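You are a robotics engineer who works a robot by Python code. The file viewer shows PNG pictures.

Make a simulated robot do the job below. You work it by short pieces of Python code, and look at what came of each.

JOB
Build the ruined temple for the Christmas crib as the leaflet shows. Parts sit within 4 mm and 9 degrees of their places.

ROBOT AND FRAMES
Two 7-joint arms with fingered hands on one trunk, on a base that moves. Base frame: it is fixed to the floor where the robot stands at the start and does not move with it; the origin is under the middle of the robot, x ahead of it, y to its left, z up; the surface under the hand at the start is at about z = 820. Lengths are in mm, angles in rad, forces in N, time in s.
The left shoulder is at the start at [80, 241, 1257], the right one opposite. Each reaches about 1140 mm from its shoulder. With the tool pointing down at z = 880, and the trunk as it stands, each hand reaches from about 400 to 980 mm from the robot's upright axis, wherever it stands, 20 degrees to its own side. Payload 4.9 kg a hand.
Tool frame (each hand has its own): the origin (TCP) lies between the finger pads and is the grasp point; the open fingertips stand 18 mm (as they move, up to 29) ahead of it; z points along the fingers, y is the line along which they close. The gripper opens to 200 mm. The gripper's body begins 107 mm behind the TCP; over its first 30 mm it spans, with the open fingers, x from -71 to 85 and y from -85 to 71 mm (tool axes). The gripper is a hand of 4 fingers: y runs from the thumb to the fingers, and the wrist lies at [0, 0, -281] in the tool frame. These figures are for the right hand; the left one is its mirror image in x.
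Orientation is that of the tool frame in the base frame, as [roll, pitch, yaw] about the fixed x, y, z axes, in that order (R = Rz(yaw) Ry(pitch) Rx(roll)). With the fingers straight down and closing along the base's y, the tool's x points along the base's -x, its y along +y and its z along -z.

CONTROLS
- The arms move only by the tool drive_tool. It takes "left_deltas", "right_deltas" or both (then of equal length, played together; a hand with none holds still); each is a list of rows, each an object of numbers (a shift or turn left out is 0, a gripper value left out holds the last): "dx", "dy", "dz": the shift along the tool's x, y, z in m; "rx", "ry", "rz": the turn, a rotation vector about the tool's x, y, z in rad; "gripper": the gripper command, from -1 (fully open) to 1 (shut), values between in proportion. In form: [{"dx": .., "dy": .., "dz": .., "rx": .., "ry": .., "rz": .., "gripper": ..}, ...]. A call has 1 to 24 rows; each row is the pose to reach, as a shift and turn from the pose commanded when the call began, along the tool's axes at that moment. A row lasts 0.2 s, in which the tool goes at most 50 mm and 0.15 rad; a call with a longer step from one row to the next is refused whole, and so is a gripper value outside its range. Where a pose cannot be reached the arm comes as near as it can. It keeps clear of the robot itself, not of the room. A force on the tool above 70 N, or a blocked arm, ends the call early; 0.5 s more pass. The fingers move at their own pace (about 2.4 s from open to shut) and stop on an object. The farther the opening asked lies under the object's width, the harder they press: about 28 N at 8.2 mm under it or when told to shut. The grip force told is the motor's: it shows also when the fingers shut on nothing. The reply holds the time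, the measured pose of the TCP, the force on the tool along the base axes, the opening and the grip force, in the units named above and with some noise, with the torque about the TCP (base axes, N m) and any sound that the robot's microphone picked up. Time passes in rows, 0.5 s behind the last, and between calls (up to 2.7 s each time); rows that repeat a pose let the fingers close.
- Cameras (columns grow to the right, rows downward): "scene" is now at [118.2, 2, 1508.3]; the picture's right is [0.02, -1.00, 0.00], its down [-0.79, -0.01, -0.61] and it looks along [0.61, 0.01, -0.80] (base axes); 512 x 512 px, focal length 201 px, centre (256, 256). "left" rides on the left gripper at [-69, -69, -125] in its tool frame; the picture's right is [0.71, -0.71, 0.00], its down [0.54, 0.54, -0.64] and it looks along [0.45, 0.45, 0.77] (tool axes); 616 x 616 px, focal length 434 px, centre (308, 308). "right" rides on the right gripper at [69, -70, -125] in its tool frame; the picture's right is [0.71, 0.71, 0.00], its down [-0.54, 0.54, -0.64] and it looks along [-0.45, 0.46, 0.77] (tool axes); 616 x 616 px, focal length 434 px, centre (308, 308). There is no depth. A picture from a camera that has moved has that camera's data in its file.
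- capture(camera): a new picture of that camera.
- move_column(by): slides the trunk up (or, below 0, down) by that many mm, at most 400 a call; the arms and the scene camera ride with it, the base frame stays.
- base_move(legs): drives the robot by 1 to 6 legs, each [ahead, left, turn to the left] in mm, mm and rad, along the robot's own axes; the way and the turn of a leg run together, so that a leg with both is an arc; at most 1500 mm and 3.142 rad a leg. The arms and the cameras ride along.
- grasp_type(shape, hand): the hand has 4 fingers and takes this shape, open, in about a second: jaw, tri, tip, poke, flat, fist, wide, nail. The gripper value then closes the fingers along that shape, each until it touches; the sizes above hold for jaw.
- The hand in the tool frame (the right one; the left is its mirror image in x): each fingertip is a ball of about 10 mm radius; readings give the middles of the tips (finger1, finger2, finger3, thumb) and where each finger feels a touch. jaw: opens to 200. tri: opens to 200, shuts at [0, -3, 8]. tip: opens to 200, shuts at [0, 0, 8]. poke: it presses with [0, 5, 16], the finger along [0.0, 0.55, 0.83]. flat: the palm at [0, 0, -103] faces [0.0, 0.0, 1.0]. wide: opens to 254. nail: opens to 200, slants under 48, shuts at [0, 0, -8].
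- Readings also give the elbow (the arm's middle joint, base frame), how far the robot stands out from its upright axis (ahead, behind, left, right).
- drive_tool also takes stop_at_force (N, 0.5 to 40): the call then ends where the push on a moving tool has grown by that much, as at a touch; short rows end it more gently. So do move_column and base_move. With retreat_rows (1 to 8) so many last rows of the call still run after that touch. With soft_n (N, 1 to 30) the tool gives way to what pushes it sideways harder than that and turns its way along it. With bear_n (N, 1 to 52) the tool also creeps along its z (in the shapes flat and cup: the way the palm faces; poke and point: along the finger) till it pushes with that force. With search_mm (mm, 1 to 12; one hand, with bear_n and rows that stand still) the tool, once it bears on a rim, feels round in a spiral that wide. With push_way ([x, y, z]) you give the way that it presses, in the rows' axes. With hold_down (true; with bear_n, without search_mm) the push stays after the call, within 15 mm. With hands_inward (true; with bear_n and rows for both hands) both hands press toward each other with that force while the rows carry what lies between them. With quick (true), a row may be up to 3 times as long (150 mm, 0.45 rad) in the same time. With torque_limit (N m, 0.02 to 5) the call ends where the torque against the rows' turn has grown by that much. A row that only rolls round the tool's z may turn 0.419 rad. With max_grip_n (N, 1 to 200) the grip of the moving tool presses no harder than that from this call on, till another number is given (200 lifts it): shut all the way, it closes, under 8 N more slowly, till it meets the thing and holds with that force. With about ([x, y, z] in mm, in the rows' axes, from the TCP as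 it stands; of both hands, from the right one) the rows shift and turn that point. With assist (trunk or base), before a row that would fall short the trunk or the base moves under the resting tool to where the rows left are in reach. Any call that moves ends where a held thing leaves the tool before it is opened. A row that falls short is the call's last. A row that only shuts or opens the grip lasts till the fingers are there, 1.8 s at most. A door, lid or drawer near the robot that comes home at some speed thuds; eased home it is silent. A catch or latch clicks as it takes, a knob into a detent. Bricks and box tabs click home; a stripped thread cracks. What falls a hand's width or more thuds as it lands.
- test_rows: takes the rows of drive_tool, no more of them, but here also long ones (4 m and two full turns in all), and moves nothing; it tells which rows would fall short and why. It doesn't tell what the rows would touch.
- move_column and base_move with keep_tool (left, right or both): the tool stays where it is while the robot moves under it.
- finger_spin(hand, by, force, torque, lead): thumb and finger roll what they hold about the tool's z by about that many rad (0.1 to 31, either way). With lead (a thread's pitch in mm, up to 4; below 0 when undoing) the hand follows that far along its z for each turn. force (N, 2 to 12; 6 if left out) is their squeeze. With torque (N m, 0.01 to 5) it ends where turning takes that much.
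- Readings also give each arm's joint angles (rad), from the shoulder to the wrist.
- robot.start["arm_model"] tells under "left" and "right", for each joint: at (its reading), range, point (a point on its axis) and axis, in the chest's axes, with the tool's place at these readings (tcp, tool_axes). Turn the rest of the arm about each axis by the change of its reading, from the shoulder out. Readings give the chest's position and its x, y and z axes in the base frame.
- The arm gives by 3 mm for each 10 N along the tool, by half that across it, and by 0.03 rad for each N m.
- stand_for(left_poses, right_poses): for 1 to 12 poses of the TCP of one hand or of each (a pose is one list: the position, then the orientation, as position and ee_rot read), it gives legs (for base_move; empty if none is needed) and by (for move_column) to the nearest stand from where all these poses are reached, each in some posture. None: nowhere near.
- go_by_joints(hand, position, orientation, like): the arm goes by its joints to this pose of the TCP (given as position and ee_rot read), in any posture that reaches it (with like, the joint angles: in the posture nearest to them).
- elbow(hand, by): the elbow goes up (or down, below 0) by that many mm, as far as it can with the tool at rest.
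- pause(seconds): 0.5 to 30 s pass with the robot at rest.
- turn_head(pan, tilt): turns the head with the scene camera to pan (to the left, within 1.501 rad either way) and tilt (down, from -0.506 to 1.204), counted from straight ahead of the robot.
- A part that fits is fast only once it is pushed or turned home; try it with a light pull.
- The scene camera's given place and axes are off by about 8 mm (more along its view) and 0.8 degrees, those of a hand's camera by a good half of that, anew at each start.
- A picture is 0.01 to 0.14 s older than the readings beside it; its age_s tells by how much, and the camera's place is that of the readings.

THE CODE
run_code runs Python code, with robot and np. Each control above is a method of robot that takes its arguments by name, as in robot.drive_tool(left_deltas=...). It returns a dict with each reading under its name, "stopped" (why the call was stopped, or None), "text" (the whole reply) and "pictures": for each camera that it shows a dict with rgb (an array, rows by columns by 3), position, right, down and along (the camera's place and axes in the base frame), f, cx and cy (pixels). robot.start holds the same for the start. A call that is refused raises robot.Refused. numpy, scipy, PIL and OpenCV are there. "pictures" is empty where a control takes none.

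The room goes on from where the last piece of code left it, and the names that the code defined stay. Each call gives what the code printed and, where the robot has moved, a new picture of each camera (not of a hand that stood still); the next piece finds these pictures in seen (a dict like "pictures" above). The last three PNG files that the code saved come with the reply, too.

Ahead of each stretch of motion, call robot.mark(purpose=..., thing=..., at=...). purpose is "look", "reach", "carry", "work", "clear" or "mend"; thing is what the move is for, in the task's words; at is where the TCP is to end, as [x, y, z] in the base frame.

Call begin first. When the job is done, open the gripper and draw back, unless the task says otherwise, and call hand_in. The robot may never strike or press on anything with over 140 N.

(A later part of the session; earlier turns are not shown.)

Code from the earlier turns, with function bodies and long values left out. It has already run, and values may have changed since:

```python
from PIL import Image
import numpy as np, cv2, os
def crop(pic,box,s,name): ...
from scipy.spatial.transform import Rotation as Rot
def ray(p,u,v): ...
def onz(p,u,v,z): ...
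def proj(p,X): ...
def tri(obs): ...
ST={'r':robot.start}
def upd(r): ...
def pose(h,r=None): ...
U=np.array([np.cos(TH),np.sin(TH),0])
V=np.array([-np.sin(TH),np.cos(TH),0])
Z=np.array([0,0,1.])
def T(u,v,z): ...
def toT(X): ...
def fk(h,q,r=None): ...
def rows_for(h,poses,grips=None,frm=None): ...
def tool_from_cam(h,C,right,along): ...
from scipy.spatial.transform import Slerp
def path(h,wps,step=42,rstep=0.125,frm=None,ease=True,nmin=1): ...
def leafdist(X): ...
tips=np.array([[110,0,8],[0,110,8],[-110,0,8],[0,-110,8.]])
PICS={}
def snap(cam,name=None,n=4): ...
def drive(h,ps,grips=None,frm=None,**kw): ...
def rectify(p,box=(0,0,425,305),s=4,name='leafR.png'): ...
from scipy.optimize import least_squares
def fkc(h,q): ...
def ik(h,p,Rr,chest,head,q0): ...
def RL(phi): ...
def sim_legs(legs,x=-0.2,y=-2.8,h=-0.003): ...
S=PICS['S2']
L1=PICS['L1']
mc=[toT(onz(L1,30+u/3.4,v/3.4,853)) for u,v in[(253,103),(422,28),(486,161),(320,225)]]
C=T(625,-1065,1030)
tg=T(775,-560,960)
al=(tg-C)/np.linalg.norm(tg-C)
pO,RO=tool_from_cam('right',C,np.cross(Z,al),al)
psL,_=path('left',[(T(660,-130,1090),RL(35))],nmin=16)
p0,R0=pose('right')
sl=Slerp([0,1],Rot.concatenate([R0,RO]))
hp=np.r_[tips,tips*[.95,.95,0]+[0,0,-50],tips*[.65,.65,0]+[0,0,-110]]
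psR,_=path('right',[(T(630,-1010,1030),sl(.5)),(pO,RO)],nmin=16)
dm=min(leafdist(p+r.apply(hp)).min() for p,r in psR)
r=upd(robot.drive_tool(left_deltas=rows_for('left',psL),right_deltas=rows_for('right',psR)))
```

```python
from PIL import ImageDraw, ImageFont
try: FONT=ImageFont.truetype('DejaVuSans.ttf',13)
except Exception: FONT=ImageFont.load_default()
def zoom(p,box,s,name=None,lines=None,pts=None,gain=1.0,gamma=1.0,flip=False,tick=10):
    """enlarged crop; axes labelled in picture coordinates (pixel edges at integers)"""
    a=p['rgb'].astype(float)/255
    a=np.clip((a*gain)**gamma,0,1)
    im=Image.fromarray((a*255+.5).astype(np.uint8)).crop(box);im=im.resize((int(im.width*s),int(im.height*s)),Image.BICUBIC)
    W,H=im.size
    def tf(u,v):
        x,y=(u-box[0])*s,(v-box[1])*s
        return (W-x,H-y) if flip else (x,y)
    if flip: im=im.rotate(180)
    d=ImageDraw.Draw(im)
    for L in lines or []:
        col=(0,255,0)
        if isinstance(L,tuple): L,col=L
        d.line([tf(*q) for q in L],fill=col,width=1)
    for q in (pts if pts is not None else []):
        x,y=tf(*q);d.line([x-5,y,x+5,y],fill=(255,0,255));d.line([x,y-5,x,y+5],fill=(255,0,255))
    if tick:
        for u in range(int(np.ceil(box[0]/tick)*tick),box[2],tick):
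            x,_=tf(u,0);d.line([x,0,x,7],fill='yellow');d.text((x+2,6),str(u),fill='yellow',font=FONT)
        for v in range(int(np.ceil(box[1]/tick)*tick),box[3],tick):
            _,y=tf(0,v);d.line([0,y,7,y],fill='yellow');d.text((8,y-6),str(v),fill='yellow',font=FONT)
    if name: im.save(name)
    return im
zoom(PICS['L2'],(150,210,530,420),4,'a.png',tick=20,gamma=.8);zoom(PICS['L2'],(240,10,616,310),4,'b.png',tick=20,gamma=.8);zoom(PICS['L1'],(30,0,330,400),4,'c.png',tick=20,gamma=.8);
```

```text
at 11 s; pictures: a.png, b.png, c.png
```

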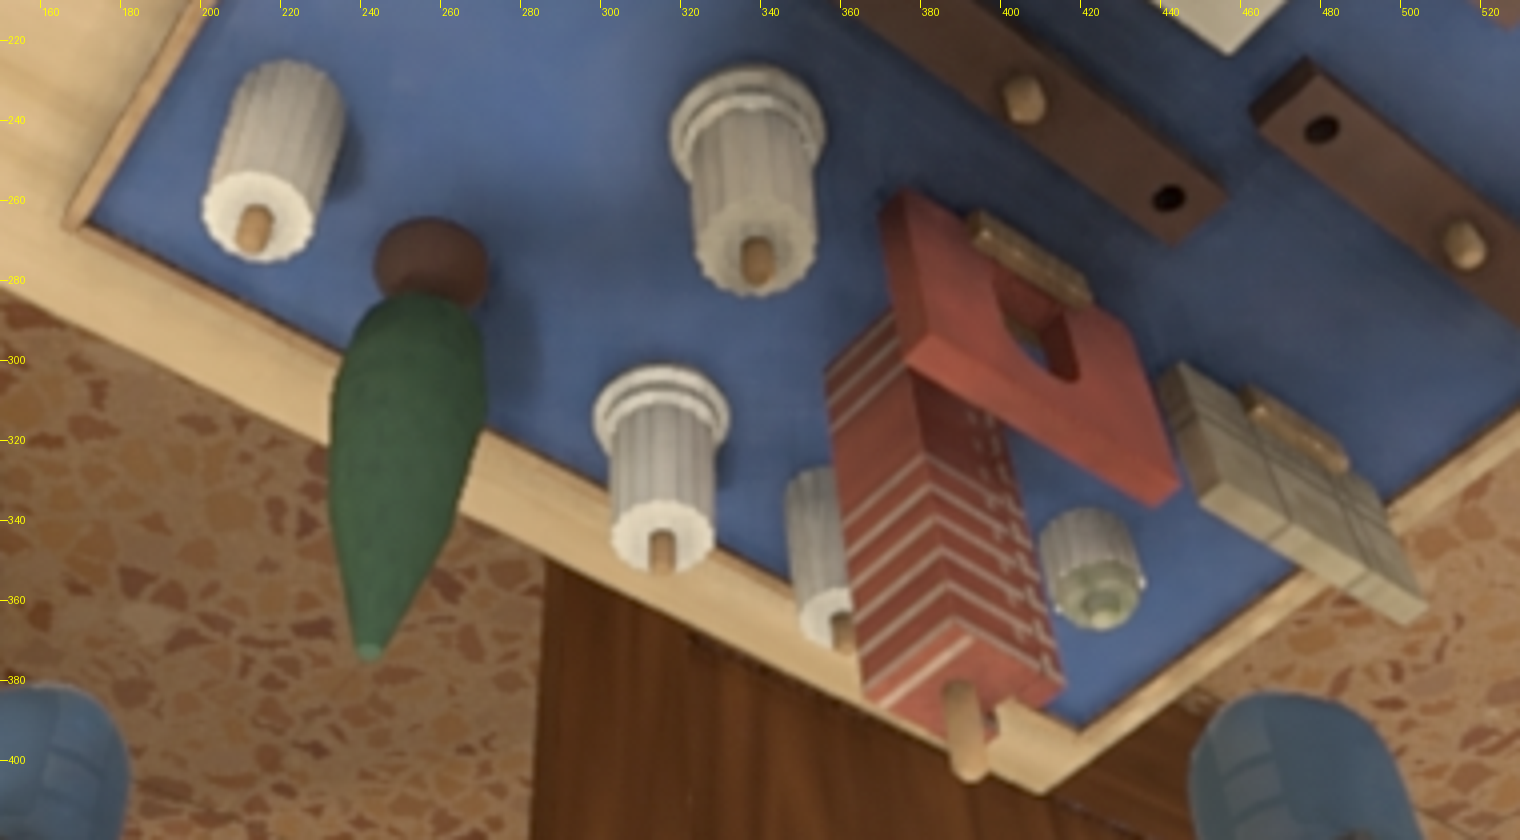

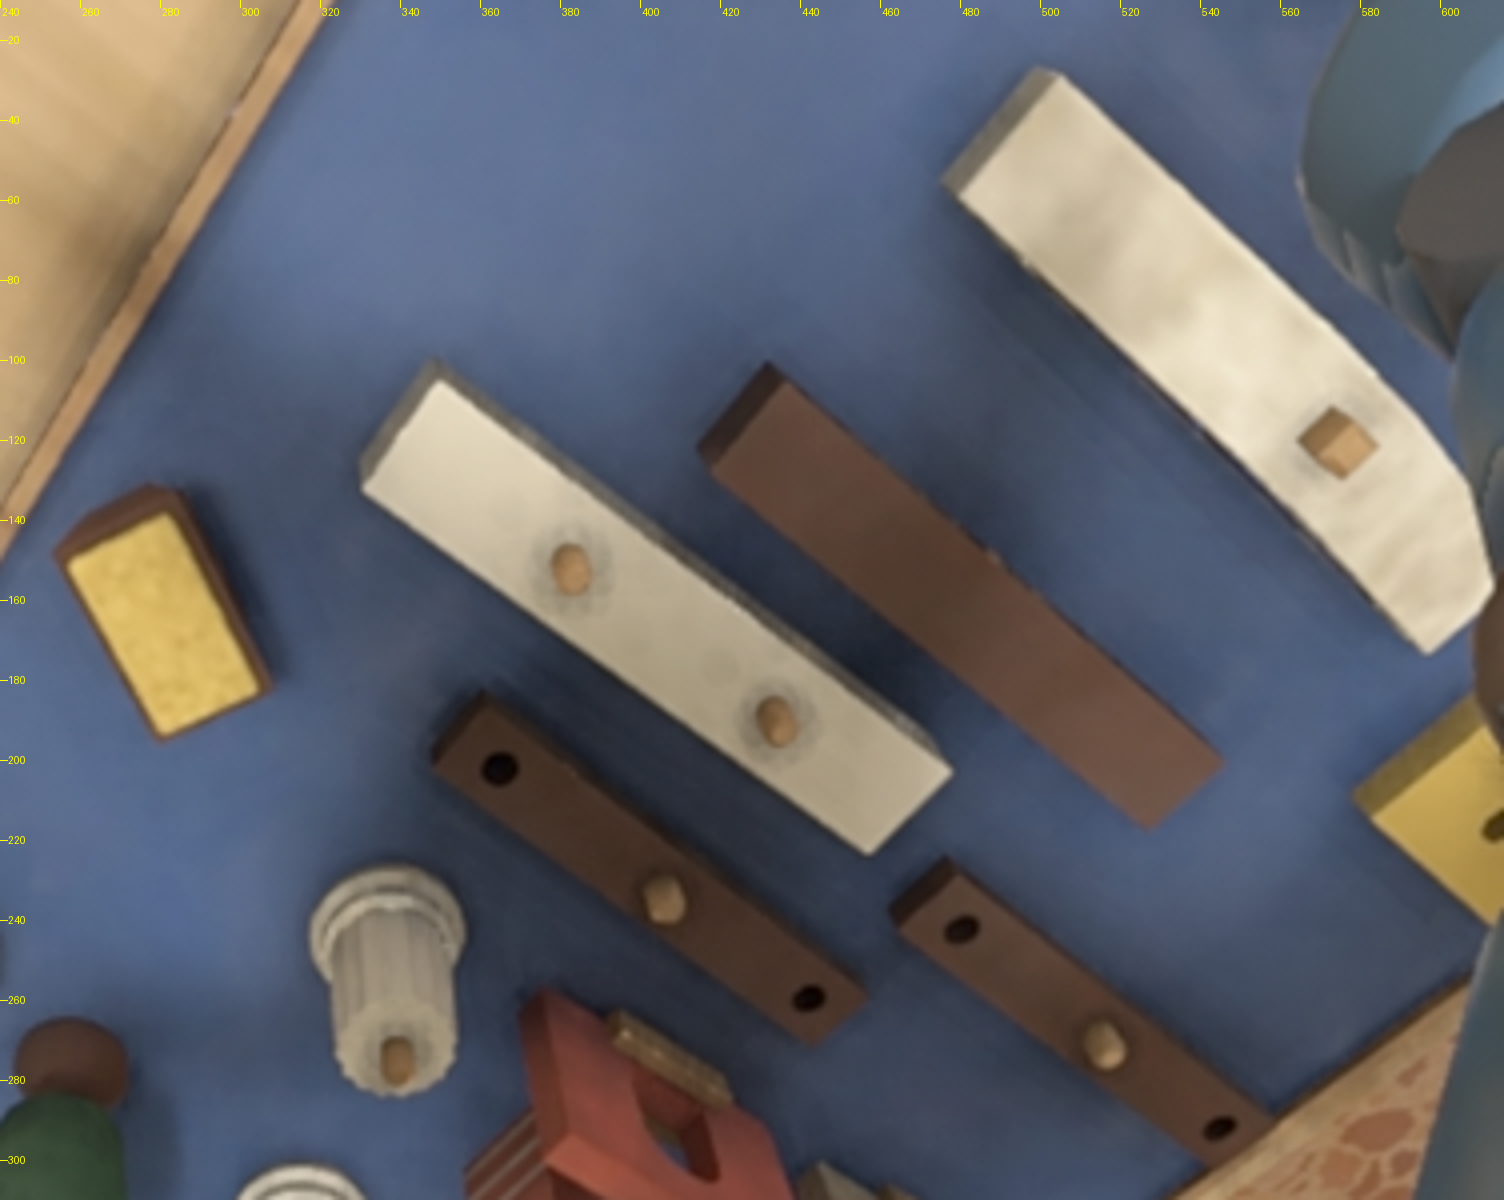

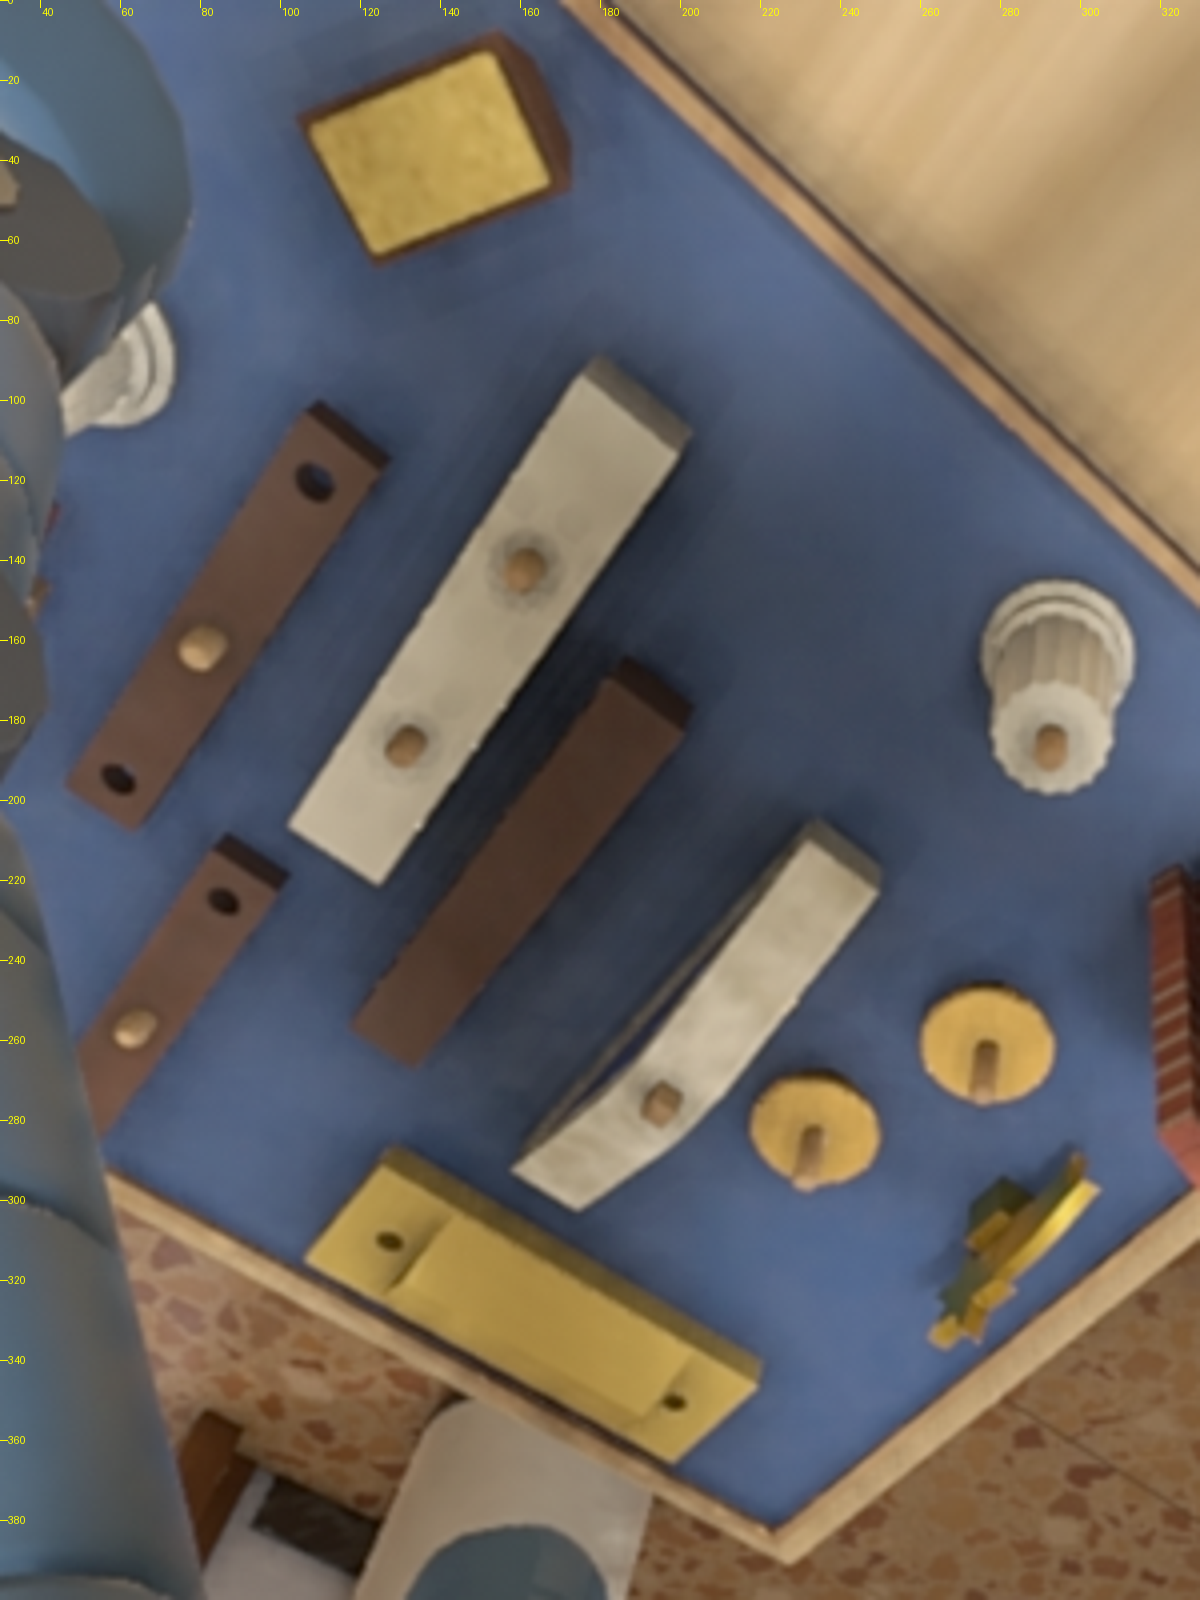

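```python
OBS={}  # point name -> {pic: (u,v)}
def add(pic,org,s,flip=None,**pts):
    for k,(x,y) in pts.items():
        if flip: x,y=flip[0]-x,flip[1]-y
        OBS.setdefault(k,{})[pic]=(org[0]+x/s,org[1]+y/s)
add('L1',(30,0),4,aFR=(582,375),aNR=(679,453),aNL=(379,885),aFL=(288,825),b1R=(314,482),b1L=(118,779),b2R=(223,902),m1=(310,128),m2=(492,49),m3=(551,183),m4=(372,258),
    pFR=(808,836),pNR=(879,889),pFL=(512,1169),pNL=(578,1211),kFL=(350,1025),kNL=(415,1068),kFR=(606,679),kNR=(684,730),rF=(389,1241),rN=(674,1402),rFR=(388,1165),rFL=(305,1259),rNL=(673,1463),rNR=(758,1386))
add('L2',(240,10),4,aNR=(440,379),aFR=(362,488),aFL=(868,855),aNL=(954,772),b1R=(500,769),b1L=(809,998),b2R=(961,929),b2L=(1220,1128),m1=(163,737),m2=(67,564),m3=(168,513),m4=(261,689),
    pNR=(1061,75),pFR=(959,196),pFL=(1427,654),kFL=(1148,830),kNL=(1225,763),kFR=(711,467),kNR=(788,378),rFR=(1371,816))
add('L0',(0,0),2,b2L=(472,230),rF=(675,273),rN=(860,369),rFR=(671,204),rFL=(620,307),rNL=(857,424),rNR=(917,339),pFL=(760,181),pNL=(803,204),kFL=(654,71),kNL=(694,97))
CAL={'L':np.zeros(6),'R':np.zeros(6)}
def corr(p,c):
    M=np.array([p['right'],p['down'],p['along']]).T;u_,_,vt=np.linalg.svd(M);M=u_@vt
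    q=dict(p);q['position']=np.array(p['position'])+M@c[:3]
    M2=M@Rot.from_rotvec(c[3:]/1000).as_matrix();q['right'],q['down'],q['along']=M2.T
    return q
def G(name):
    k=name[0].upper() if name!='leaf1' else 'R'
    return corr(PICS[name],CAL[k]) if k in CAL else PICS[name]
def cam_of(n): return 'R' if n=='leaf1' else n[0]
def calib(keys=('L',),verbose=True,sp=0.35,sr=0.6):
    obs={k:{n:uv for n,uv in o.items() if cam_of(n) in keys} for k,o in OBS.items()};obs={k:o for k,o in obs.items() if len(o)>=2}
    pics=sorted({n for o in obs.values() for n in o});ix={n:i for i,n in enumerate(pics)};nk=6*len(keys)
    def cams(x): return {n:corr(PICS[n],x[6*keys.index(cam_of(n)):][:6]+x[nk+6*ix[n]:][:6]) for n in pics}
    def f(x):
        C=cams(x);res=[]
        for k,o in obs.items():
            X,_=tri([(C[n],*uv) for n,uv in o.items()])
            for n,uv in o.items(): res+=list((proj(C[n],X)-uv)/0.4)
        return np.r_[res,x[:nk]/np.tile([3,3,3,6,6,6],len(keys)),x[nk:]/np.tile([sp]*3+[sr]*3,len(pics))]
    s=least_squares(f,np.r_[np.concatenate([CAL[k] for k in keys]),np.zeros(6*len(pics))],loss='soft_l1',f_scale=2)
    cov=np.linalg.inv(s.jac.T@s.jac)
    for i,k in enumerate(keys):
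        CAL[k]=s.x[6*i:6*i+6];print(k,CAL[k],'+-',np.sqrt(np.diag(cov))[6*i:6*i+6])
    C=cams(s.x);out={}
    for k,o in obs.items():
        X,e=tri([(C[n],*uv) for n,uv in o.items()]);out[k]=toT(X)
        if verbose: print(k,toT(X),np.abs(e).max())
    if verbose:
        for n in pics: print(n,s.x[nk+6*ix[n]:][:6])
    return out
for k,o in OBS.items():
    if len(o)>1:
        X,e=tri([(PICS[n],*uv) for n,uv in o.items()]);print(k,toT(X),np.abs(e).max())
PT=calib()
```

```text
aFR [ 667.45 -101.61  835.87] 5.7
aNR [ 641.5  -100.75  831.54] 6.2
aNL [638.06  45.11 845.95] 5.0
aFL [664.46  45.6  845.27] 4.8
b1R [702.12 -34.39 830.98] 4.9
b1L [704.06  69.82 836.97] 4.2
b2R [666.99  83.96 839.72] 4.2
m1 [ 733.16 -109.07  850.1 ] 5.9
m2 [ 713.13 -146.06  847.11] 6.0
m3 [ 691.76 -134.2   848.11] 5.8
m4 [712.07 -96.47 849.31] 4.7
pFR [556.84 -35.52 822.45] 6.6
pNR [531.43 -34.78 820.39] 7.3
pFL [558.99 111.05 842.48] 5.3
pNL [532.67 111.85 835.17] 0.3
kFL [621.72  94.52 844.68] 5.3
kNL [601.03  95.54 843.95] 5.0
kFR [623.12 -40.44 828.91] 4.3
kNR [600.46 -39.89 825.87] 5.9
rF [570.93 166.29 833.86] 0.2
rN [459.58 166.62 833.87] 0.1
rFR [589.14 137.56 841.19] 5.3
rFL [587.44 193.7  832.58] 0.2
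rNL [442.16 193.21 834.64] 0.1
rNR [442.09 140.58 832.7 ] 0.3
b2L [667.44 185.56 851.5 ] 0.3
L [-2.52 -0.56 -0.48  2.25 -9.24 -1.93] +- [0.85 2.17 2.45 2.95 1.96 1.83]
aFR [ 670.91 -105.38  843.23] 0.1
aNR [ 645.39 -104.62  839.53] 0.1
aNL [643.39  45.35 843.16] 0.1
aFL [669.95  45.67 842.68] 0.1
b1R [706.25 -37.66 834.41] 0.0
b1L [710.17  70.49 833.62] 0.1
b2R [673.01  85.84 834.95] 0.3
m1 [ 735.93 -112.48  855.86] 0.6
m2 [ 715.49 -149.27  854.82] 0.4
m3 [ 694.5  -137.58  855.9 ] 0.0
m4 [ 714.97 -100.21  855.71] 0.6
pFR [562.76 -40.6  830.73] 0.1
pNR [538.19 -40.47 830.19] 0.1
pFL [564.04 113.51 837.26] 0.5
pNL [540.62 112.95 838.63] 0.1
kFL [627.37  96.53 839.87] 0.5
kNL [606.46  97.62 839.06] 0.6
kFR [627.66 -45.15 836.15] 1.5
kNR [605.41 -44.14 832.2 ] 0.2
rF [578.89 166.55 838.17] 0.1
rN [468.53 167.39 837.26] 0.1
rFR [594.62 140.33 835.85] 0.6
rFL [595.41 193.51 837.31] 0.1
rNL [451.47 193.7  838.13] 0.1
rNR [451.   141.76 835.68] 0.2
b2L [674.27 191.88 836.41] 0.0
L0 [ 0.03  0.02 -0.01 -0.02  0.03  0.05]
L1 [-0.04  0.01 -0.02 -0.   -0.04 -0.08]
L2 [-0.02 -0.05  0.03  0.04 -0.06  0.01]
at 11 s; pictures: none, as the robot has not moved
```

```python
def gw(w): return float(np.clip(1-w/100,-1,1))
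def brief(r,h='left'):
    p,Rr=pose(h,r);x=Rr.apply([1,1,0]);z=Rr.apply([0,0,1])
    phi=np.degrees(np.arctan2(x@V,x@U))
    print(f"t={r['clock']} {h} T={toT(p)} phi={phi:.2f} tilt={np.degrees(toT(z)[:2])} w={r[h+'_width']} gf={r[h+'_grasp_force']} F={toT(r[h+'_contact_force'])} Tq={toT(r[h+'_ft_torque'])}")
    for l in r['text'].split('\n'):
        if not l.startswith(('clock','left_pos','left_ee','left_contact_force:','left_ft','left_width','left_grasp','right_','trunk','robot x','stands','chest','head pan','right joints','left_shape','left_elbow','left joints allow')): print('   ',l)
def go(wps,w=None,wspan=(0,1),h='left',step=42,nmin=1,rstep=0.125,quiet=False,**kw):
    ps,s=path(h,wps,step=step,nmin=nmin,rstep=rstep);g=None
    if w is not None:
        w0=ST.get('w'+h,200.);n=len(ps);f=np.clip((np.arange(1,n+1)/n-wspan[0])/(wspan[1]-wspan[0]),0,1)
        g=[gw(w0+(w-w0)*x) if x>0 else None for x in f];ST['w'+h]=w
    assert len(ps)<=24,len(ps)
    r=drive(h,ps,g,**kw)
    if not quiet: brief(r,h)
    return r
robot.mark(purpose='reach',thing='manger',at=T(715,-125,853).tolist())
r=go([(T(700,-128,1020),RL(-30)),(T(715,-125,945),RL(-74))],w=80,wspan=(0,.9))
snap('left','L3');snap('right','R3');
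zoom(PICS['L3'],(108,0,508,400),3.5,'a.png',tick=20,gamma=.8);
```

```text
t=15.2 left T=[ 715.12 -124.87  945.1 ] phi=-74.19 tilt=[ 0.06 -0.14] w=79.3 gf=0.2 F=[ 0.32  0.31 -0.5 ] Tq=[-0.03  0.02  0.  ]
    left_fingertips: [[-49.8, 0.0, 8.4], [0.1, 48.5, 8.2], [49.3, 0.7, 7.6], [0.0, -49.3, 8.3]]
    left_joint angles: [1.112, 1.497, -1.571, 1.773, 1.497, -1.58, -1.379]
at 15 s; pictures: scene, left, a.png
```

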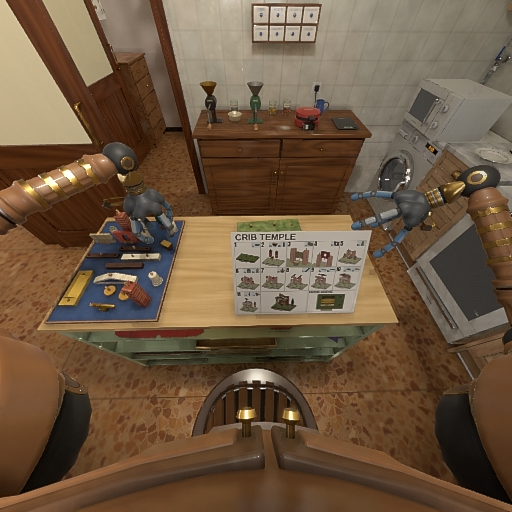

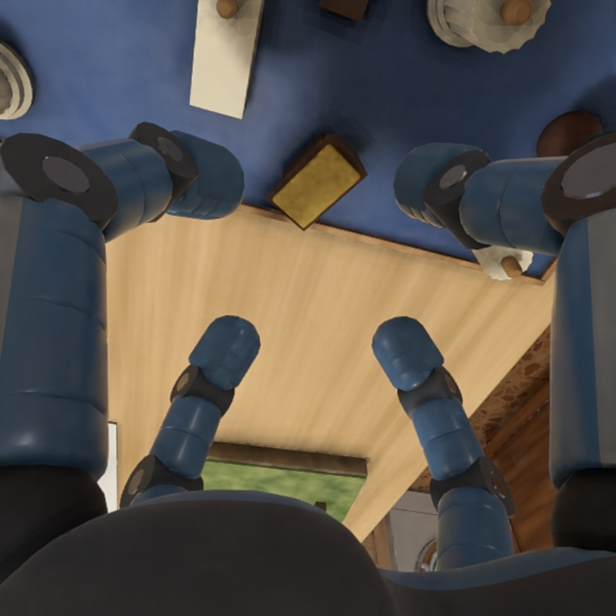

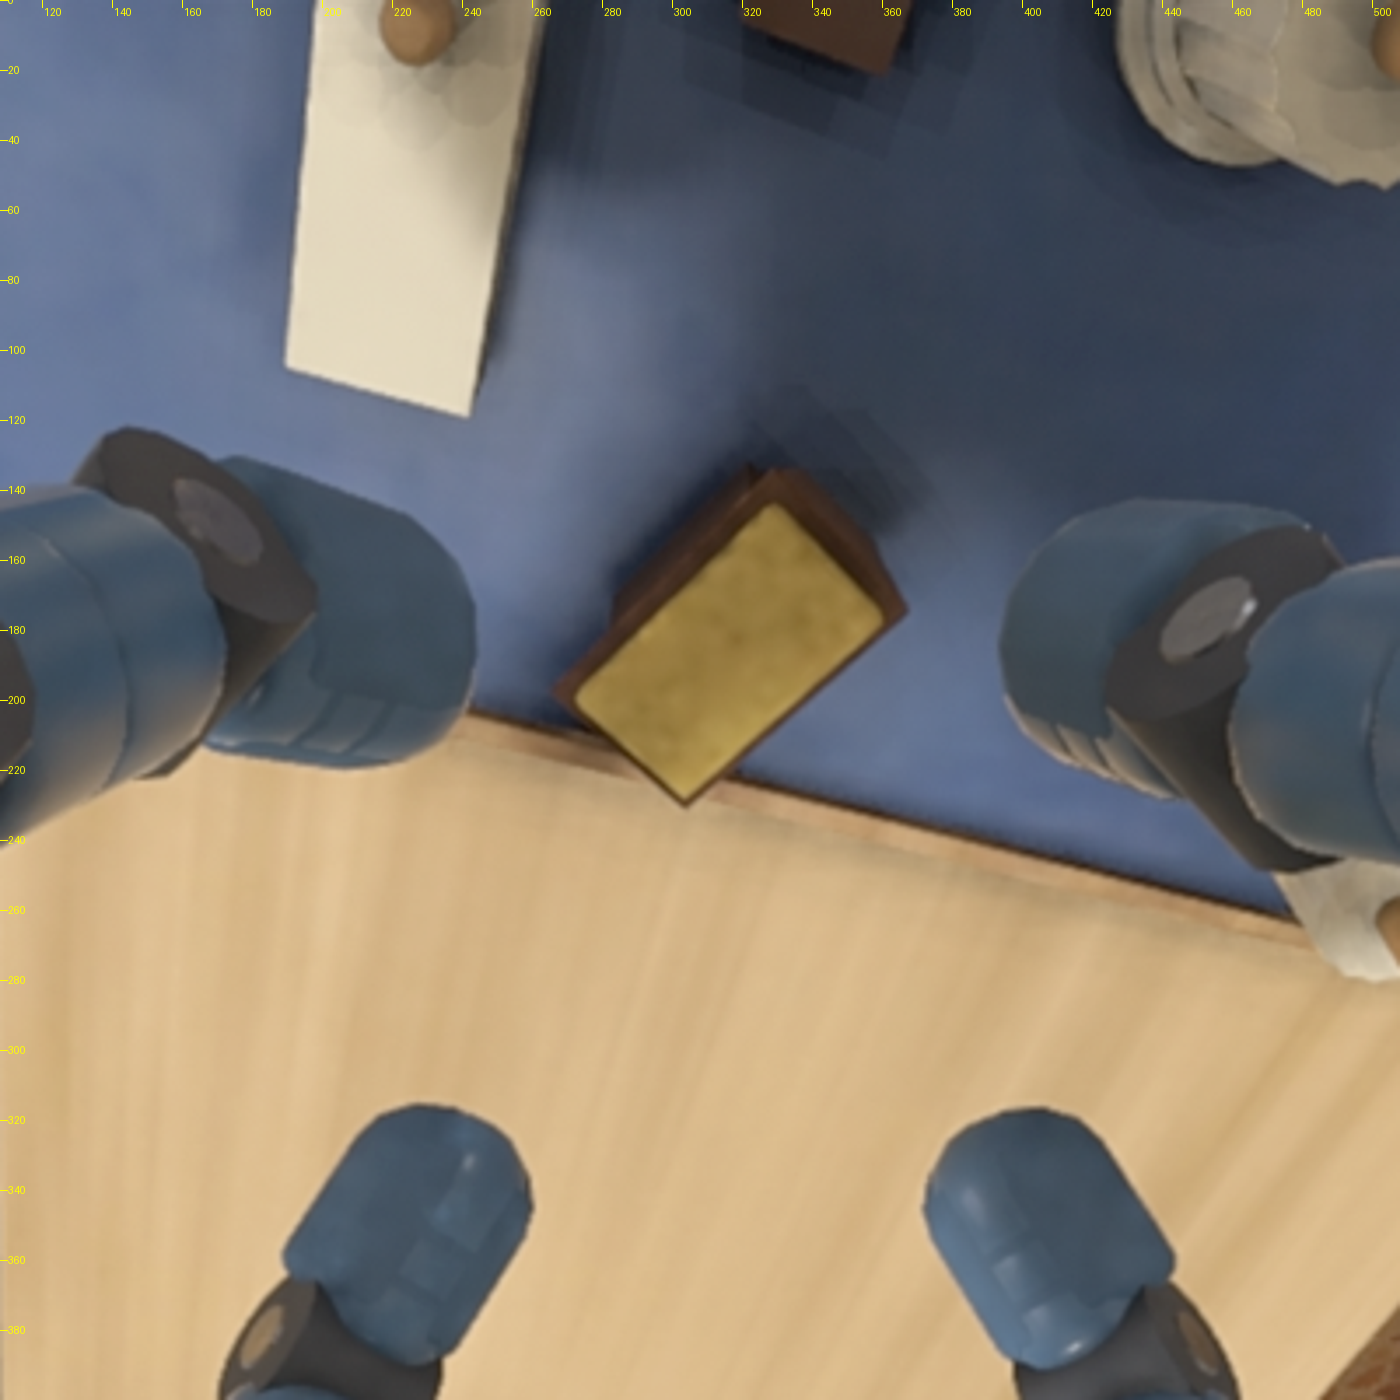

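```python
def snap(cam,name=None,n=4):
    ps=[robot.capture(camera=cam)['pictures'][cam] for i in range(n)]
    p=dict(ps[-1]);p['rgb']=np.clip(np.mean([q['rgb'].astype(float) for q in ps],0)+.5,0,255).astype(np.uint8)
    for k in('position','right','down','along'): p[k]=np.array(p[k],float)
    p['read']={k:v for k,v in ST['r'].items() if k!='pictures'}
    if name: PICS[name]=p
    return p
for n,h in(('L3','left'),('R3','right')):
    PICS[n]['read']={k:v for k,v in ST['r'].items() if k!='pictures'}
    p,Rr=pose(h);c=PICS[n];print(Rr.inv().apply(c['position']-p),np.round(Rr.inv().as_matrix()@np.array([c['right'],c['down'],c['along']]).T,4).tolist())
add('L3',(108,0),3.5,aNR=(285,367),aFR=(470,418),m4=(773,503),m1=(884,618),m2=(685,798),m3=(573,699))
PT=calib()
def tooldraw(p,h='left'):
    t,Rr=pose(h,p['read']);L=[]
    for c in p['read'][h+'_fingertips']:
        X=t+Rr.apply(c);d=X-p['position'];d/=np.linalg.norm(d);a=np.cross(d,[0,0,1]);a/=np.linalg.norm(a);b=np.cross(d,a)
        th=np.linspace(0,2*np.pi,40);L.append(proj(p,X+10*(np.outer(np.cos(th),a)+np.outer(np.sin(th),b))).tolist())
    return L
zoom(PICS['L3'],(140,110,500,400),4,'a.png',tick=20,gamma=.8,lines=tooldraw(G('L3')));
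```

```text
[ -69.88  -69.91 -125.85] [[0.707, 0.542, 0.4542], [-0.7071, 0.5412, 0.455], [0.0008, -0.6429, 0.7659]]
[  71.14  -68.94 -125.6 ] [[0.7061, -0.542, -0.4556], [0.7081, 0.5397, 0.4553], [-0.0009, -0.644, 0.765]]
L [-1.94  0.06  0.05  3.47 -8.88 -2.94] +- [0.66 2.11 2.4  2.79 1.92 1.71]
aFR [ 670.63 -104.73  842.27] 0.2
aNR [ 644.59 -105.05  842.12] 0.5
aNL [642.74  45.41 843.39] 0.1
aFL [669.29  45.8  842.84] 0.0
b1R [705.69 -37.28 834.36] 0.0
b1L [709.48  70.76 833.6 ] 0.2
b2R [672.3   85.93 835.09] 0.3
m1 [ 735.56 -111.84  855.23] 0.6
m2 [ 715.04 -148.87  854.97] 0.5
m3 [ 694.15 -137.    855.23] 0.1
m4 [714.45 -99.9  856.01] 0.6
pFR [562.26 -40.37 830.66] 0.0
pNR [537.67 -40.21 829.99] 0.2
pFL [563.42 113.43 837.41] 0.5
pNL [540.01 112.86 838.74] 0.2
kFL [626.71  96.54 840.03] 0.4
kNL [605.82  97.61 839.22] 0.6
kFR [627.13 -44.95 836.33] 1.5
kNR [604.89 -43.91 832.25] 0.1
rF [578.21 166.45 838.31] 0.1
rN [467.93 167.19 837.27] 0.1
rFR [593.95 140.28 835.95] 0.6
rFL [594.69 193.4  837.47] 0.1
rNL [450.85 193.46 838.12] 0.1
rNR [450.43 141.56 835.69] 0.2
b2L [673.5  192.02 836.14] 0.0
L0 [ 0.08  0.05  0.   -0.06  0.09  0.08]
L1 [-0.3   0.14  0.01 -0.14 -0.3  -0.17]
L2 [-0.01 -0.3  -0.14  0.33 -0.01  0.02]
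L3 [ 0.18  0.08  0.13 -0.09  0.14  0.04]
at 15 s; pictures: a.png
```

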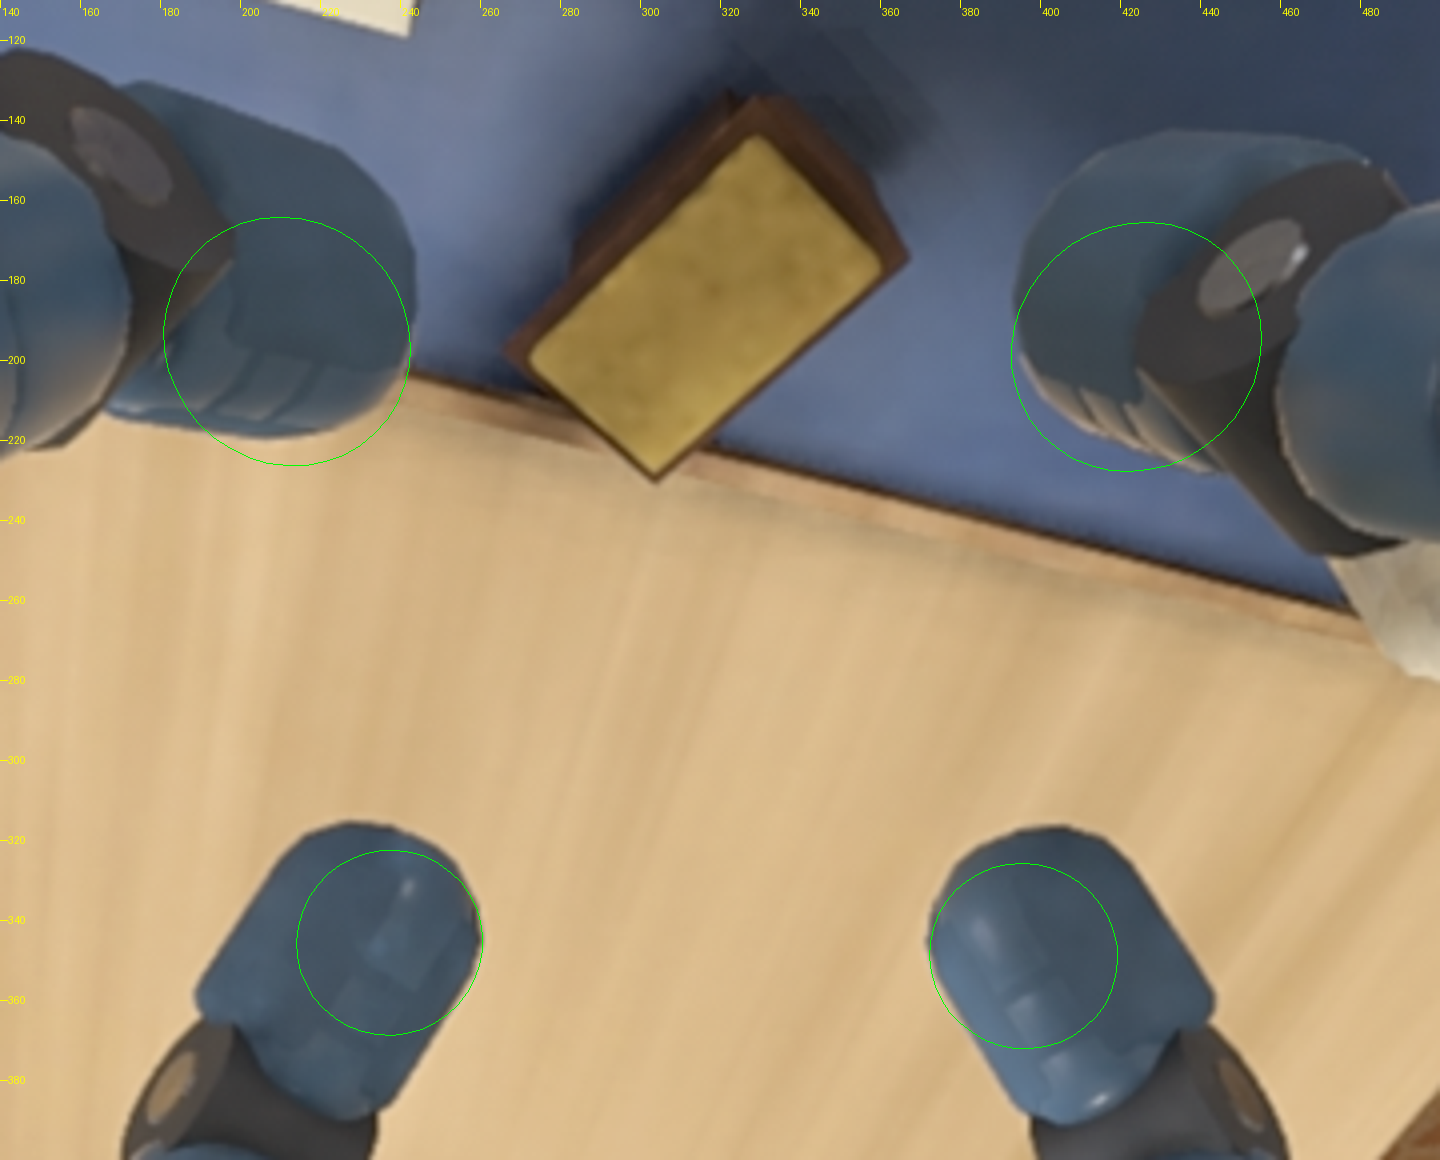

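```python
def T3(*o):
    X,e=tri([(G(n),u,v) for n,u,v in o]);return toT(X),np.abs(e).max()
f1=lambda x,y:('L1',30+x/4,y/4);f2=lambda x,y:('L2',240+x/4,10+y/4);f3=lambda x,y:('L3',108+x/3.5,y/3.5)
print(T3(f1(298,120),f2(161,742),f3(906,608)),T3(f1(497,32),f2(53,553),f3(685,806)),T3(f1(571,188),f2(178,494),f3(553,690)),T3(f1(376,266),f2(272,686),f3(772,478)),sep='\n')
zoom(PICS['R0'],(30,50,390,340),4,'a.png',tick=20);zoom(PICS['R3'],(145,100,425,260),5.5,'b.png',tick=20,flip=True);zoom(PICS['R1'],(430,130,616,260),8,'c.png',tick=20,flip=True);
```

```text
(array([ 738.59, -110.65,  851.92]), np.float64(0.8))
(array([ 715.84, -151.79,  852.36]), np.float64(0.6))
(array([ 690.82, -137.66,  852.16]), np.float64(1.1))
(array([713.65, -97.68, 852.61]), np.float64(0.1))
at 15 s; pictures: a.png, b.png, c.png
```

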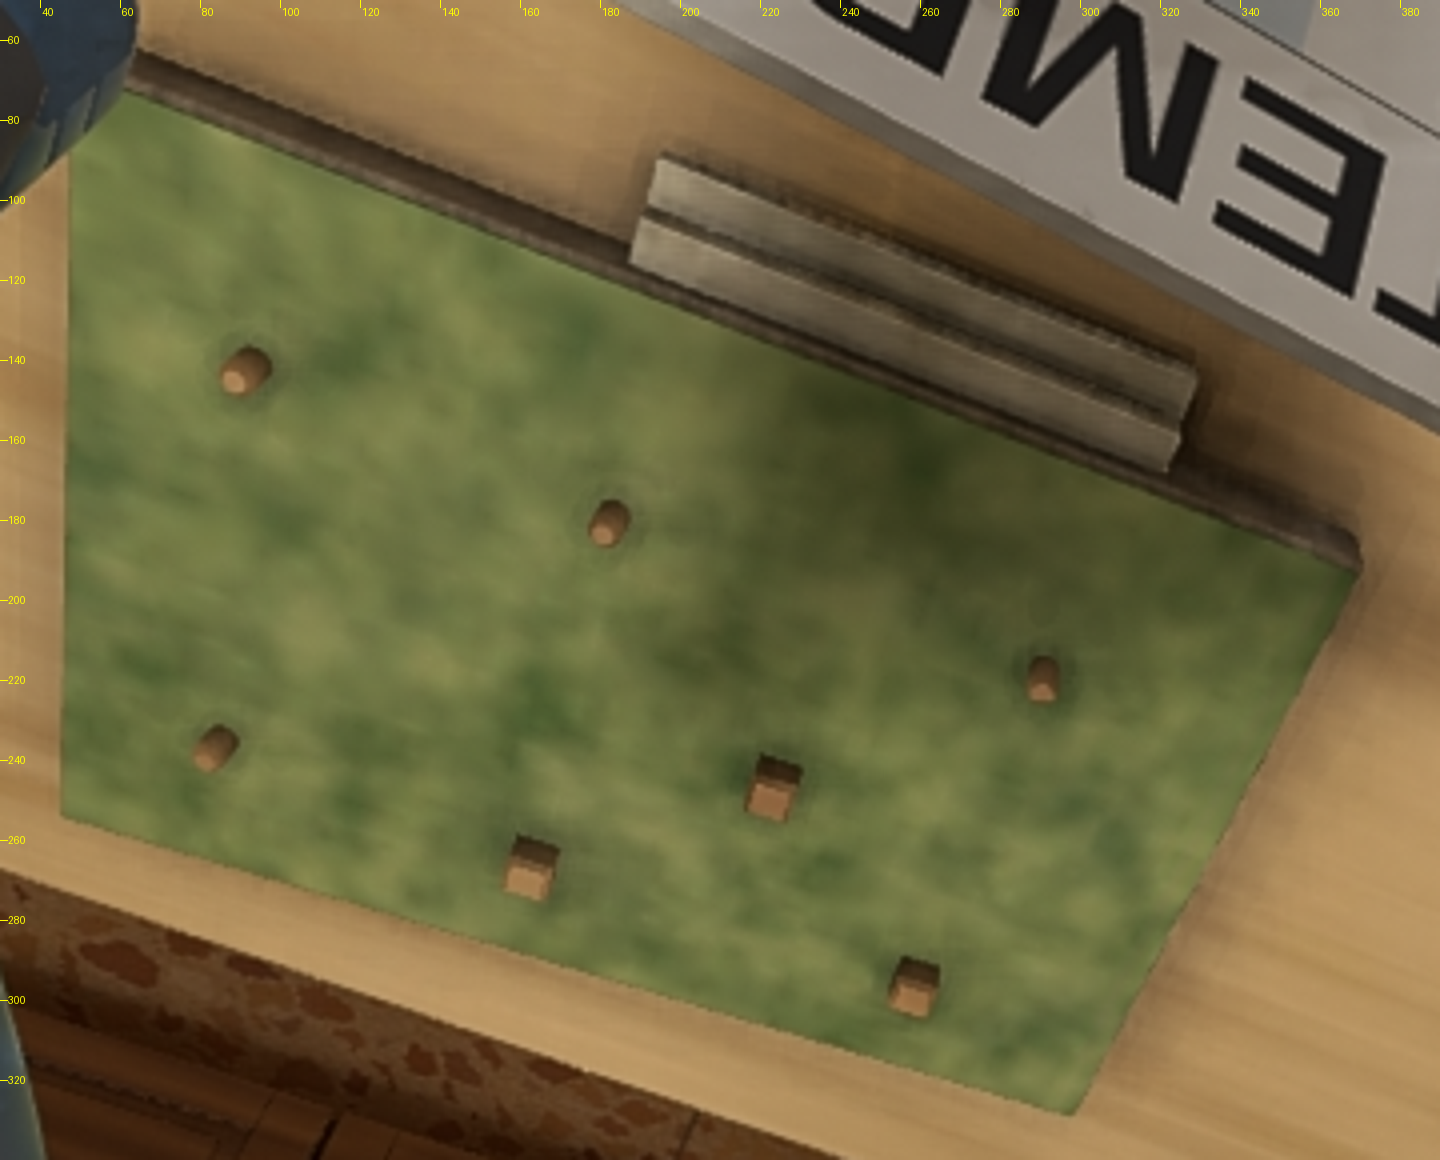

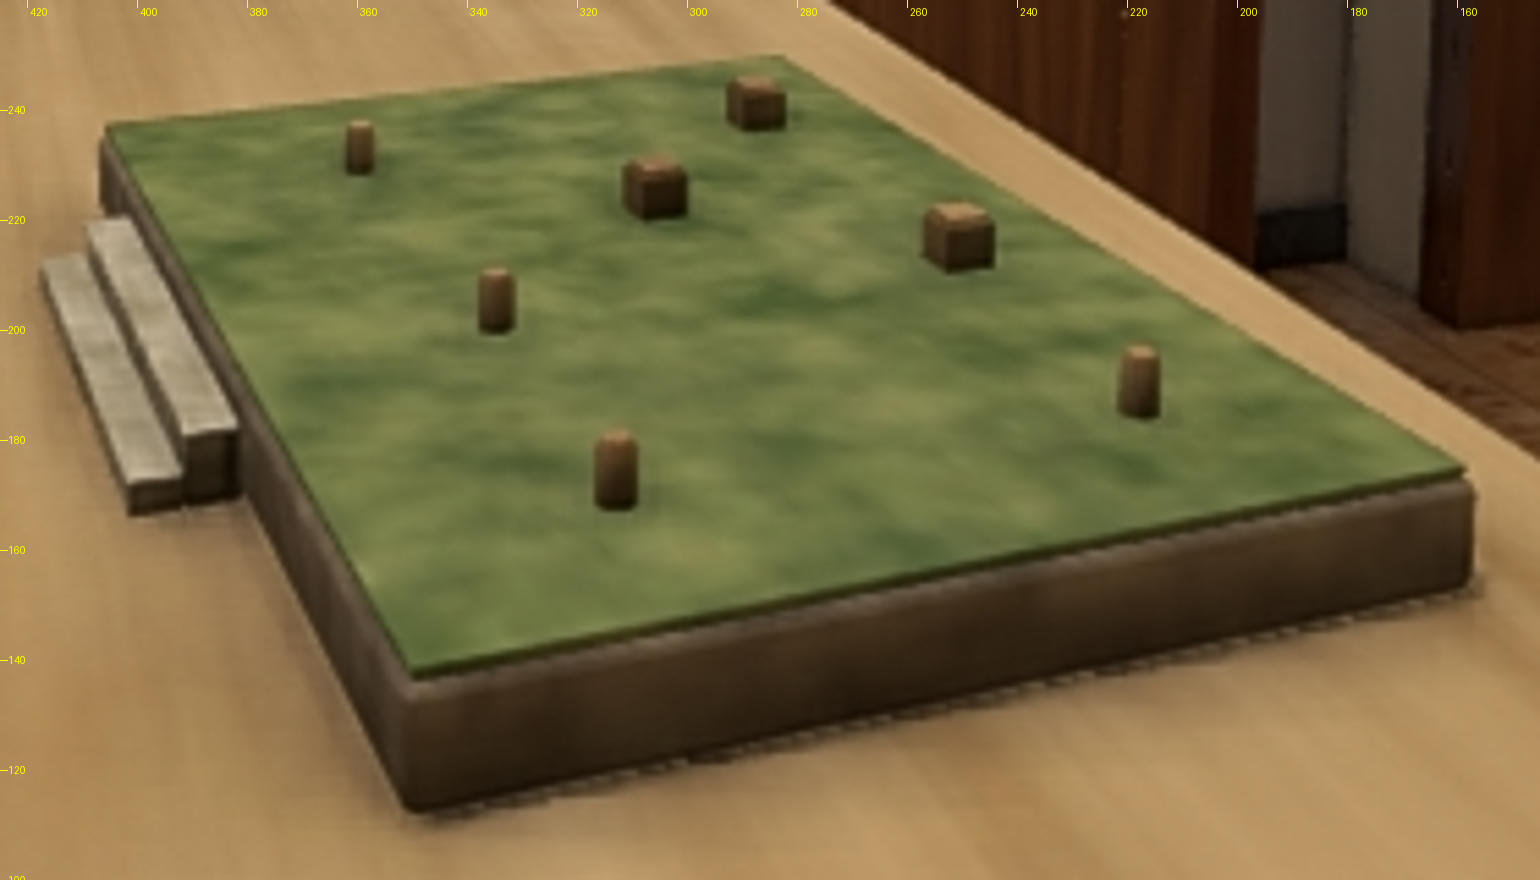

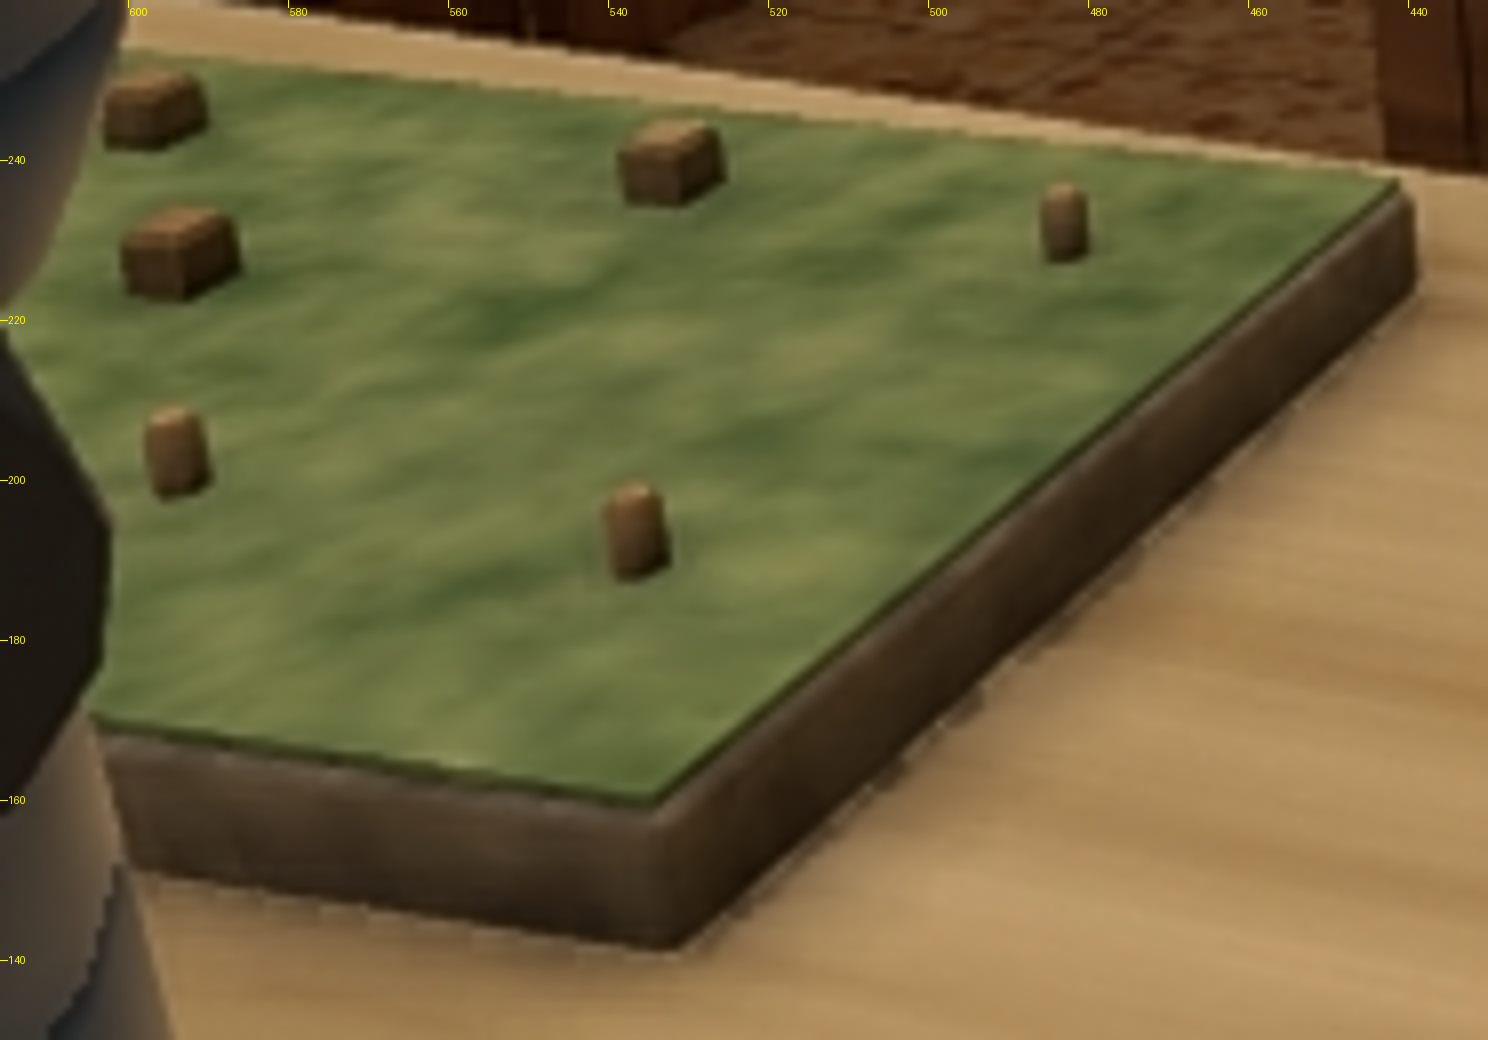

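```python
add('R0',(30,50),4,cR=(234,380),cM=(603,535),cL=(1042,692),tr=(207,760),pR=(526,884),mg=(769,804),pL=(911,1002),BR=(61,814),BL=(1075,1115),FL=(1360,571),s1=(629,262),s2=(643,217),s3=(1167,473),s4=(1180,432),s5=(660,155),s6=(1197,377))
add('R3',(145,100),5.5,flip=(1540,880),cR=(617,434),cM=(497,271),cL=(360,123),tr=(1141,349),pR=(959,209),mg=(655,162),pL=(756,81),FR=(412,668),BR=(1466,465),BL=(783,56),FL=(105,124),s1=(236,428),s2=(182,433),s3=(128,216),s4=(87,221),s5=(128,483),s6=(39,260))
add('R1',(430,130),8,flip=(1488,1040),cR=(634,490),cM=(173,414),tr=(1063,189),pR=(671,131),mg=(181,219),pL=(157,80),FR=(652,796),BR=(1398,178))
PTR=calib(('R',))
for a,b in(('cL','cM'),('cM','cR'),('pL','pR'),('pR','tr'),('cL','pL'),('cM','pR'),('cR','tr'),('BL','BR'),('FL','FR'),('FL','BL')):
    d=PTR[b]-PTR[a];print(a,b,round(np.linalg.norm(d[:2]),1),round(np.degrees(np.arctan2(d[1],d[0])),2))
```

```text
R [-4.61  0.1  -1.03  0.65  4.22 -7.21] +- [1.54 2.36 1.39 3.15 2.58 1.84]
cR [ 731.22 -692.38  856.76] 0.3
cM [ 729.31 -609.31  856.6 ] 0.3
cL [ 720.1  -500.15  856.37] 0.1
tr [ 835.37 -683.28  856.33] 0.3
pR [ 835.85 -599.96  856.23] 0.3
mg [ 781.37 -549.83  856.6 ] 0.5
pL [ 826.58 -491.18  856.14] 0.4
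BR [ 880.62 -719.19  843.71] 0.2
BL [ 857.16 -424.65  842.54] 0.2
FL [ 661.81 -442.29  843.97] 0.4
s1 [ 674.86 -623.93  835.99] 0.4
s2 [ 664.46 -623.9   836.19] 0.2
s3 [ 663.83 -494.38  836.12] 0.1
s4 [ 653.8  -496.34  836.4 ] 0.4
s5 [ 653.69 -625.23  827.98] 0.2
s6 [ 642.62 -497.37  828.31] 0.0
FR [ 687.51 -735.04  843.72] 0.2
R0 [ 0.03 -0.11  0.08  0.16  0.03  0.11]
R1 [ 0.06 -0.09 -0.06  0.16  0.19 -0.09]
R3 [-0.15  0.21 -0.04 -0.33 -0.18 -0.08]
cL cM 109.5 -85.18
cM cR 83.1 -88.69
pL pR 109.2 -85.13
pR tr 83.3 -90.33
cL pL 106.9 4.82
cM pR 106.9 5.02
cR tr 104.5 4.99
BL BR 295.5 -85.45
FL FR 293.9 -84.98
FL BL 196.1 5.16
at 15 s; pictures: none, as the robot has not moved
```

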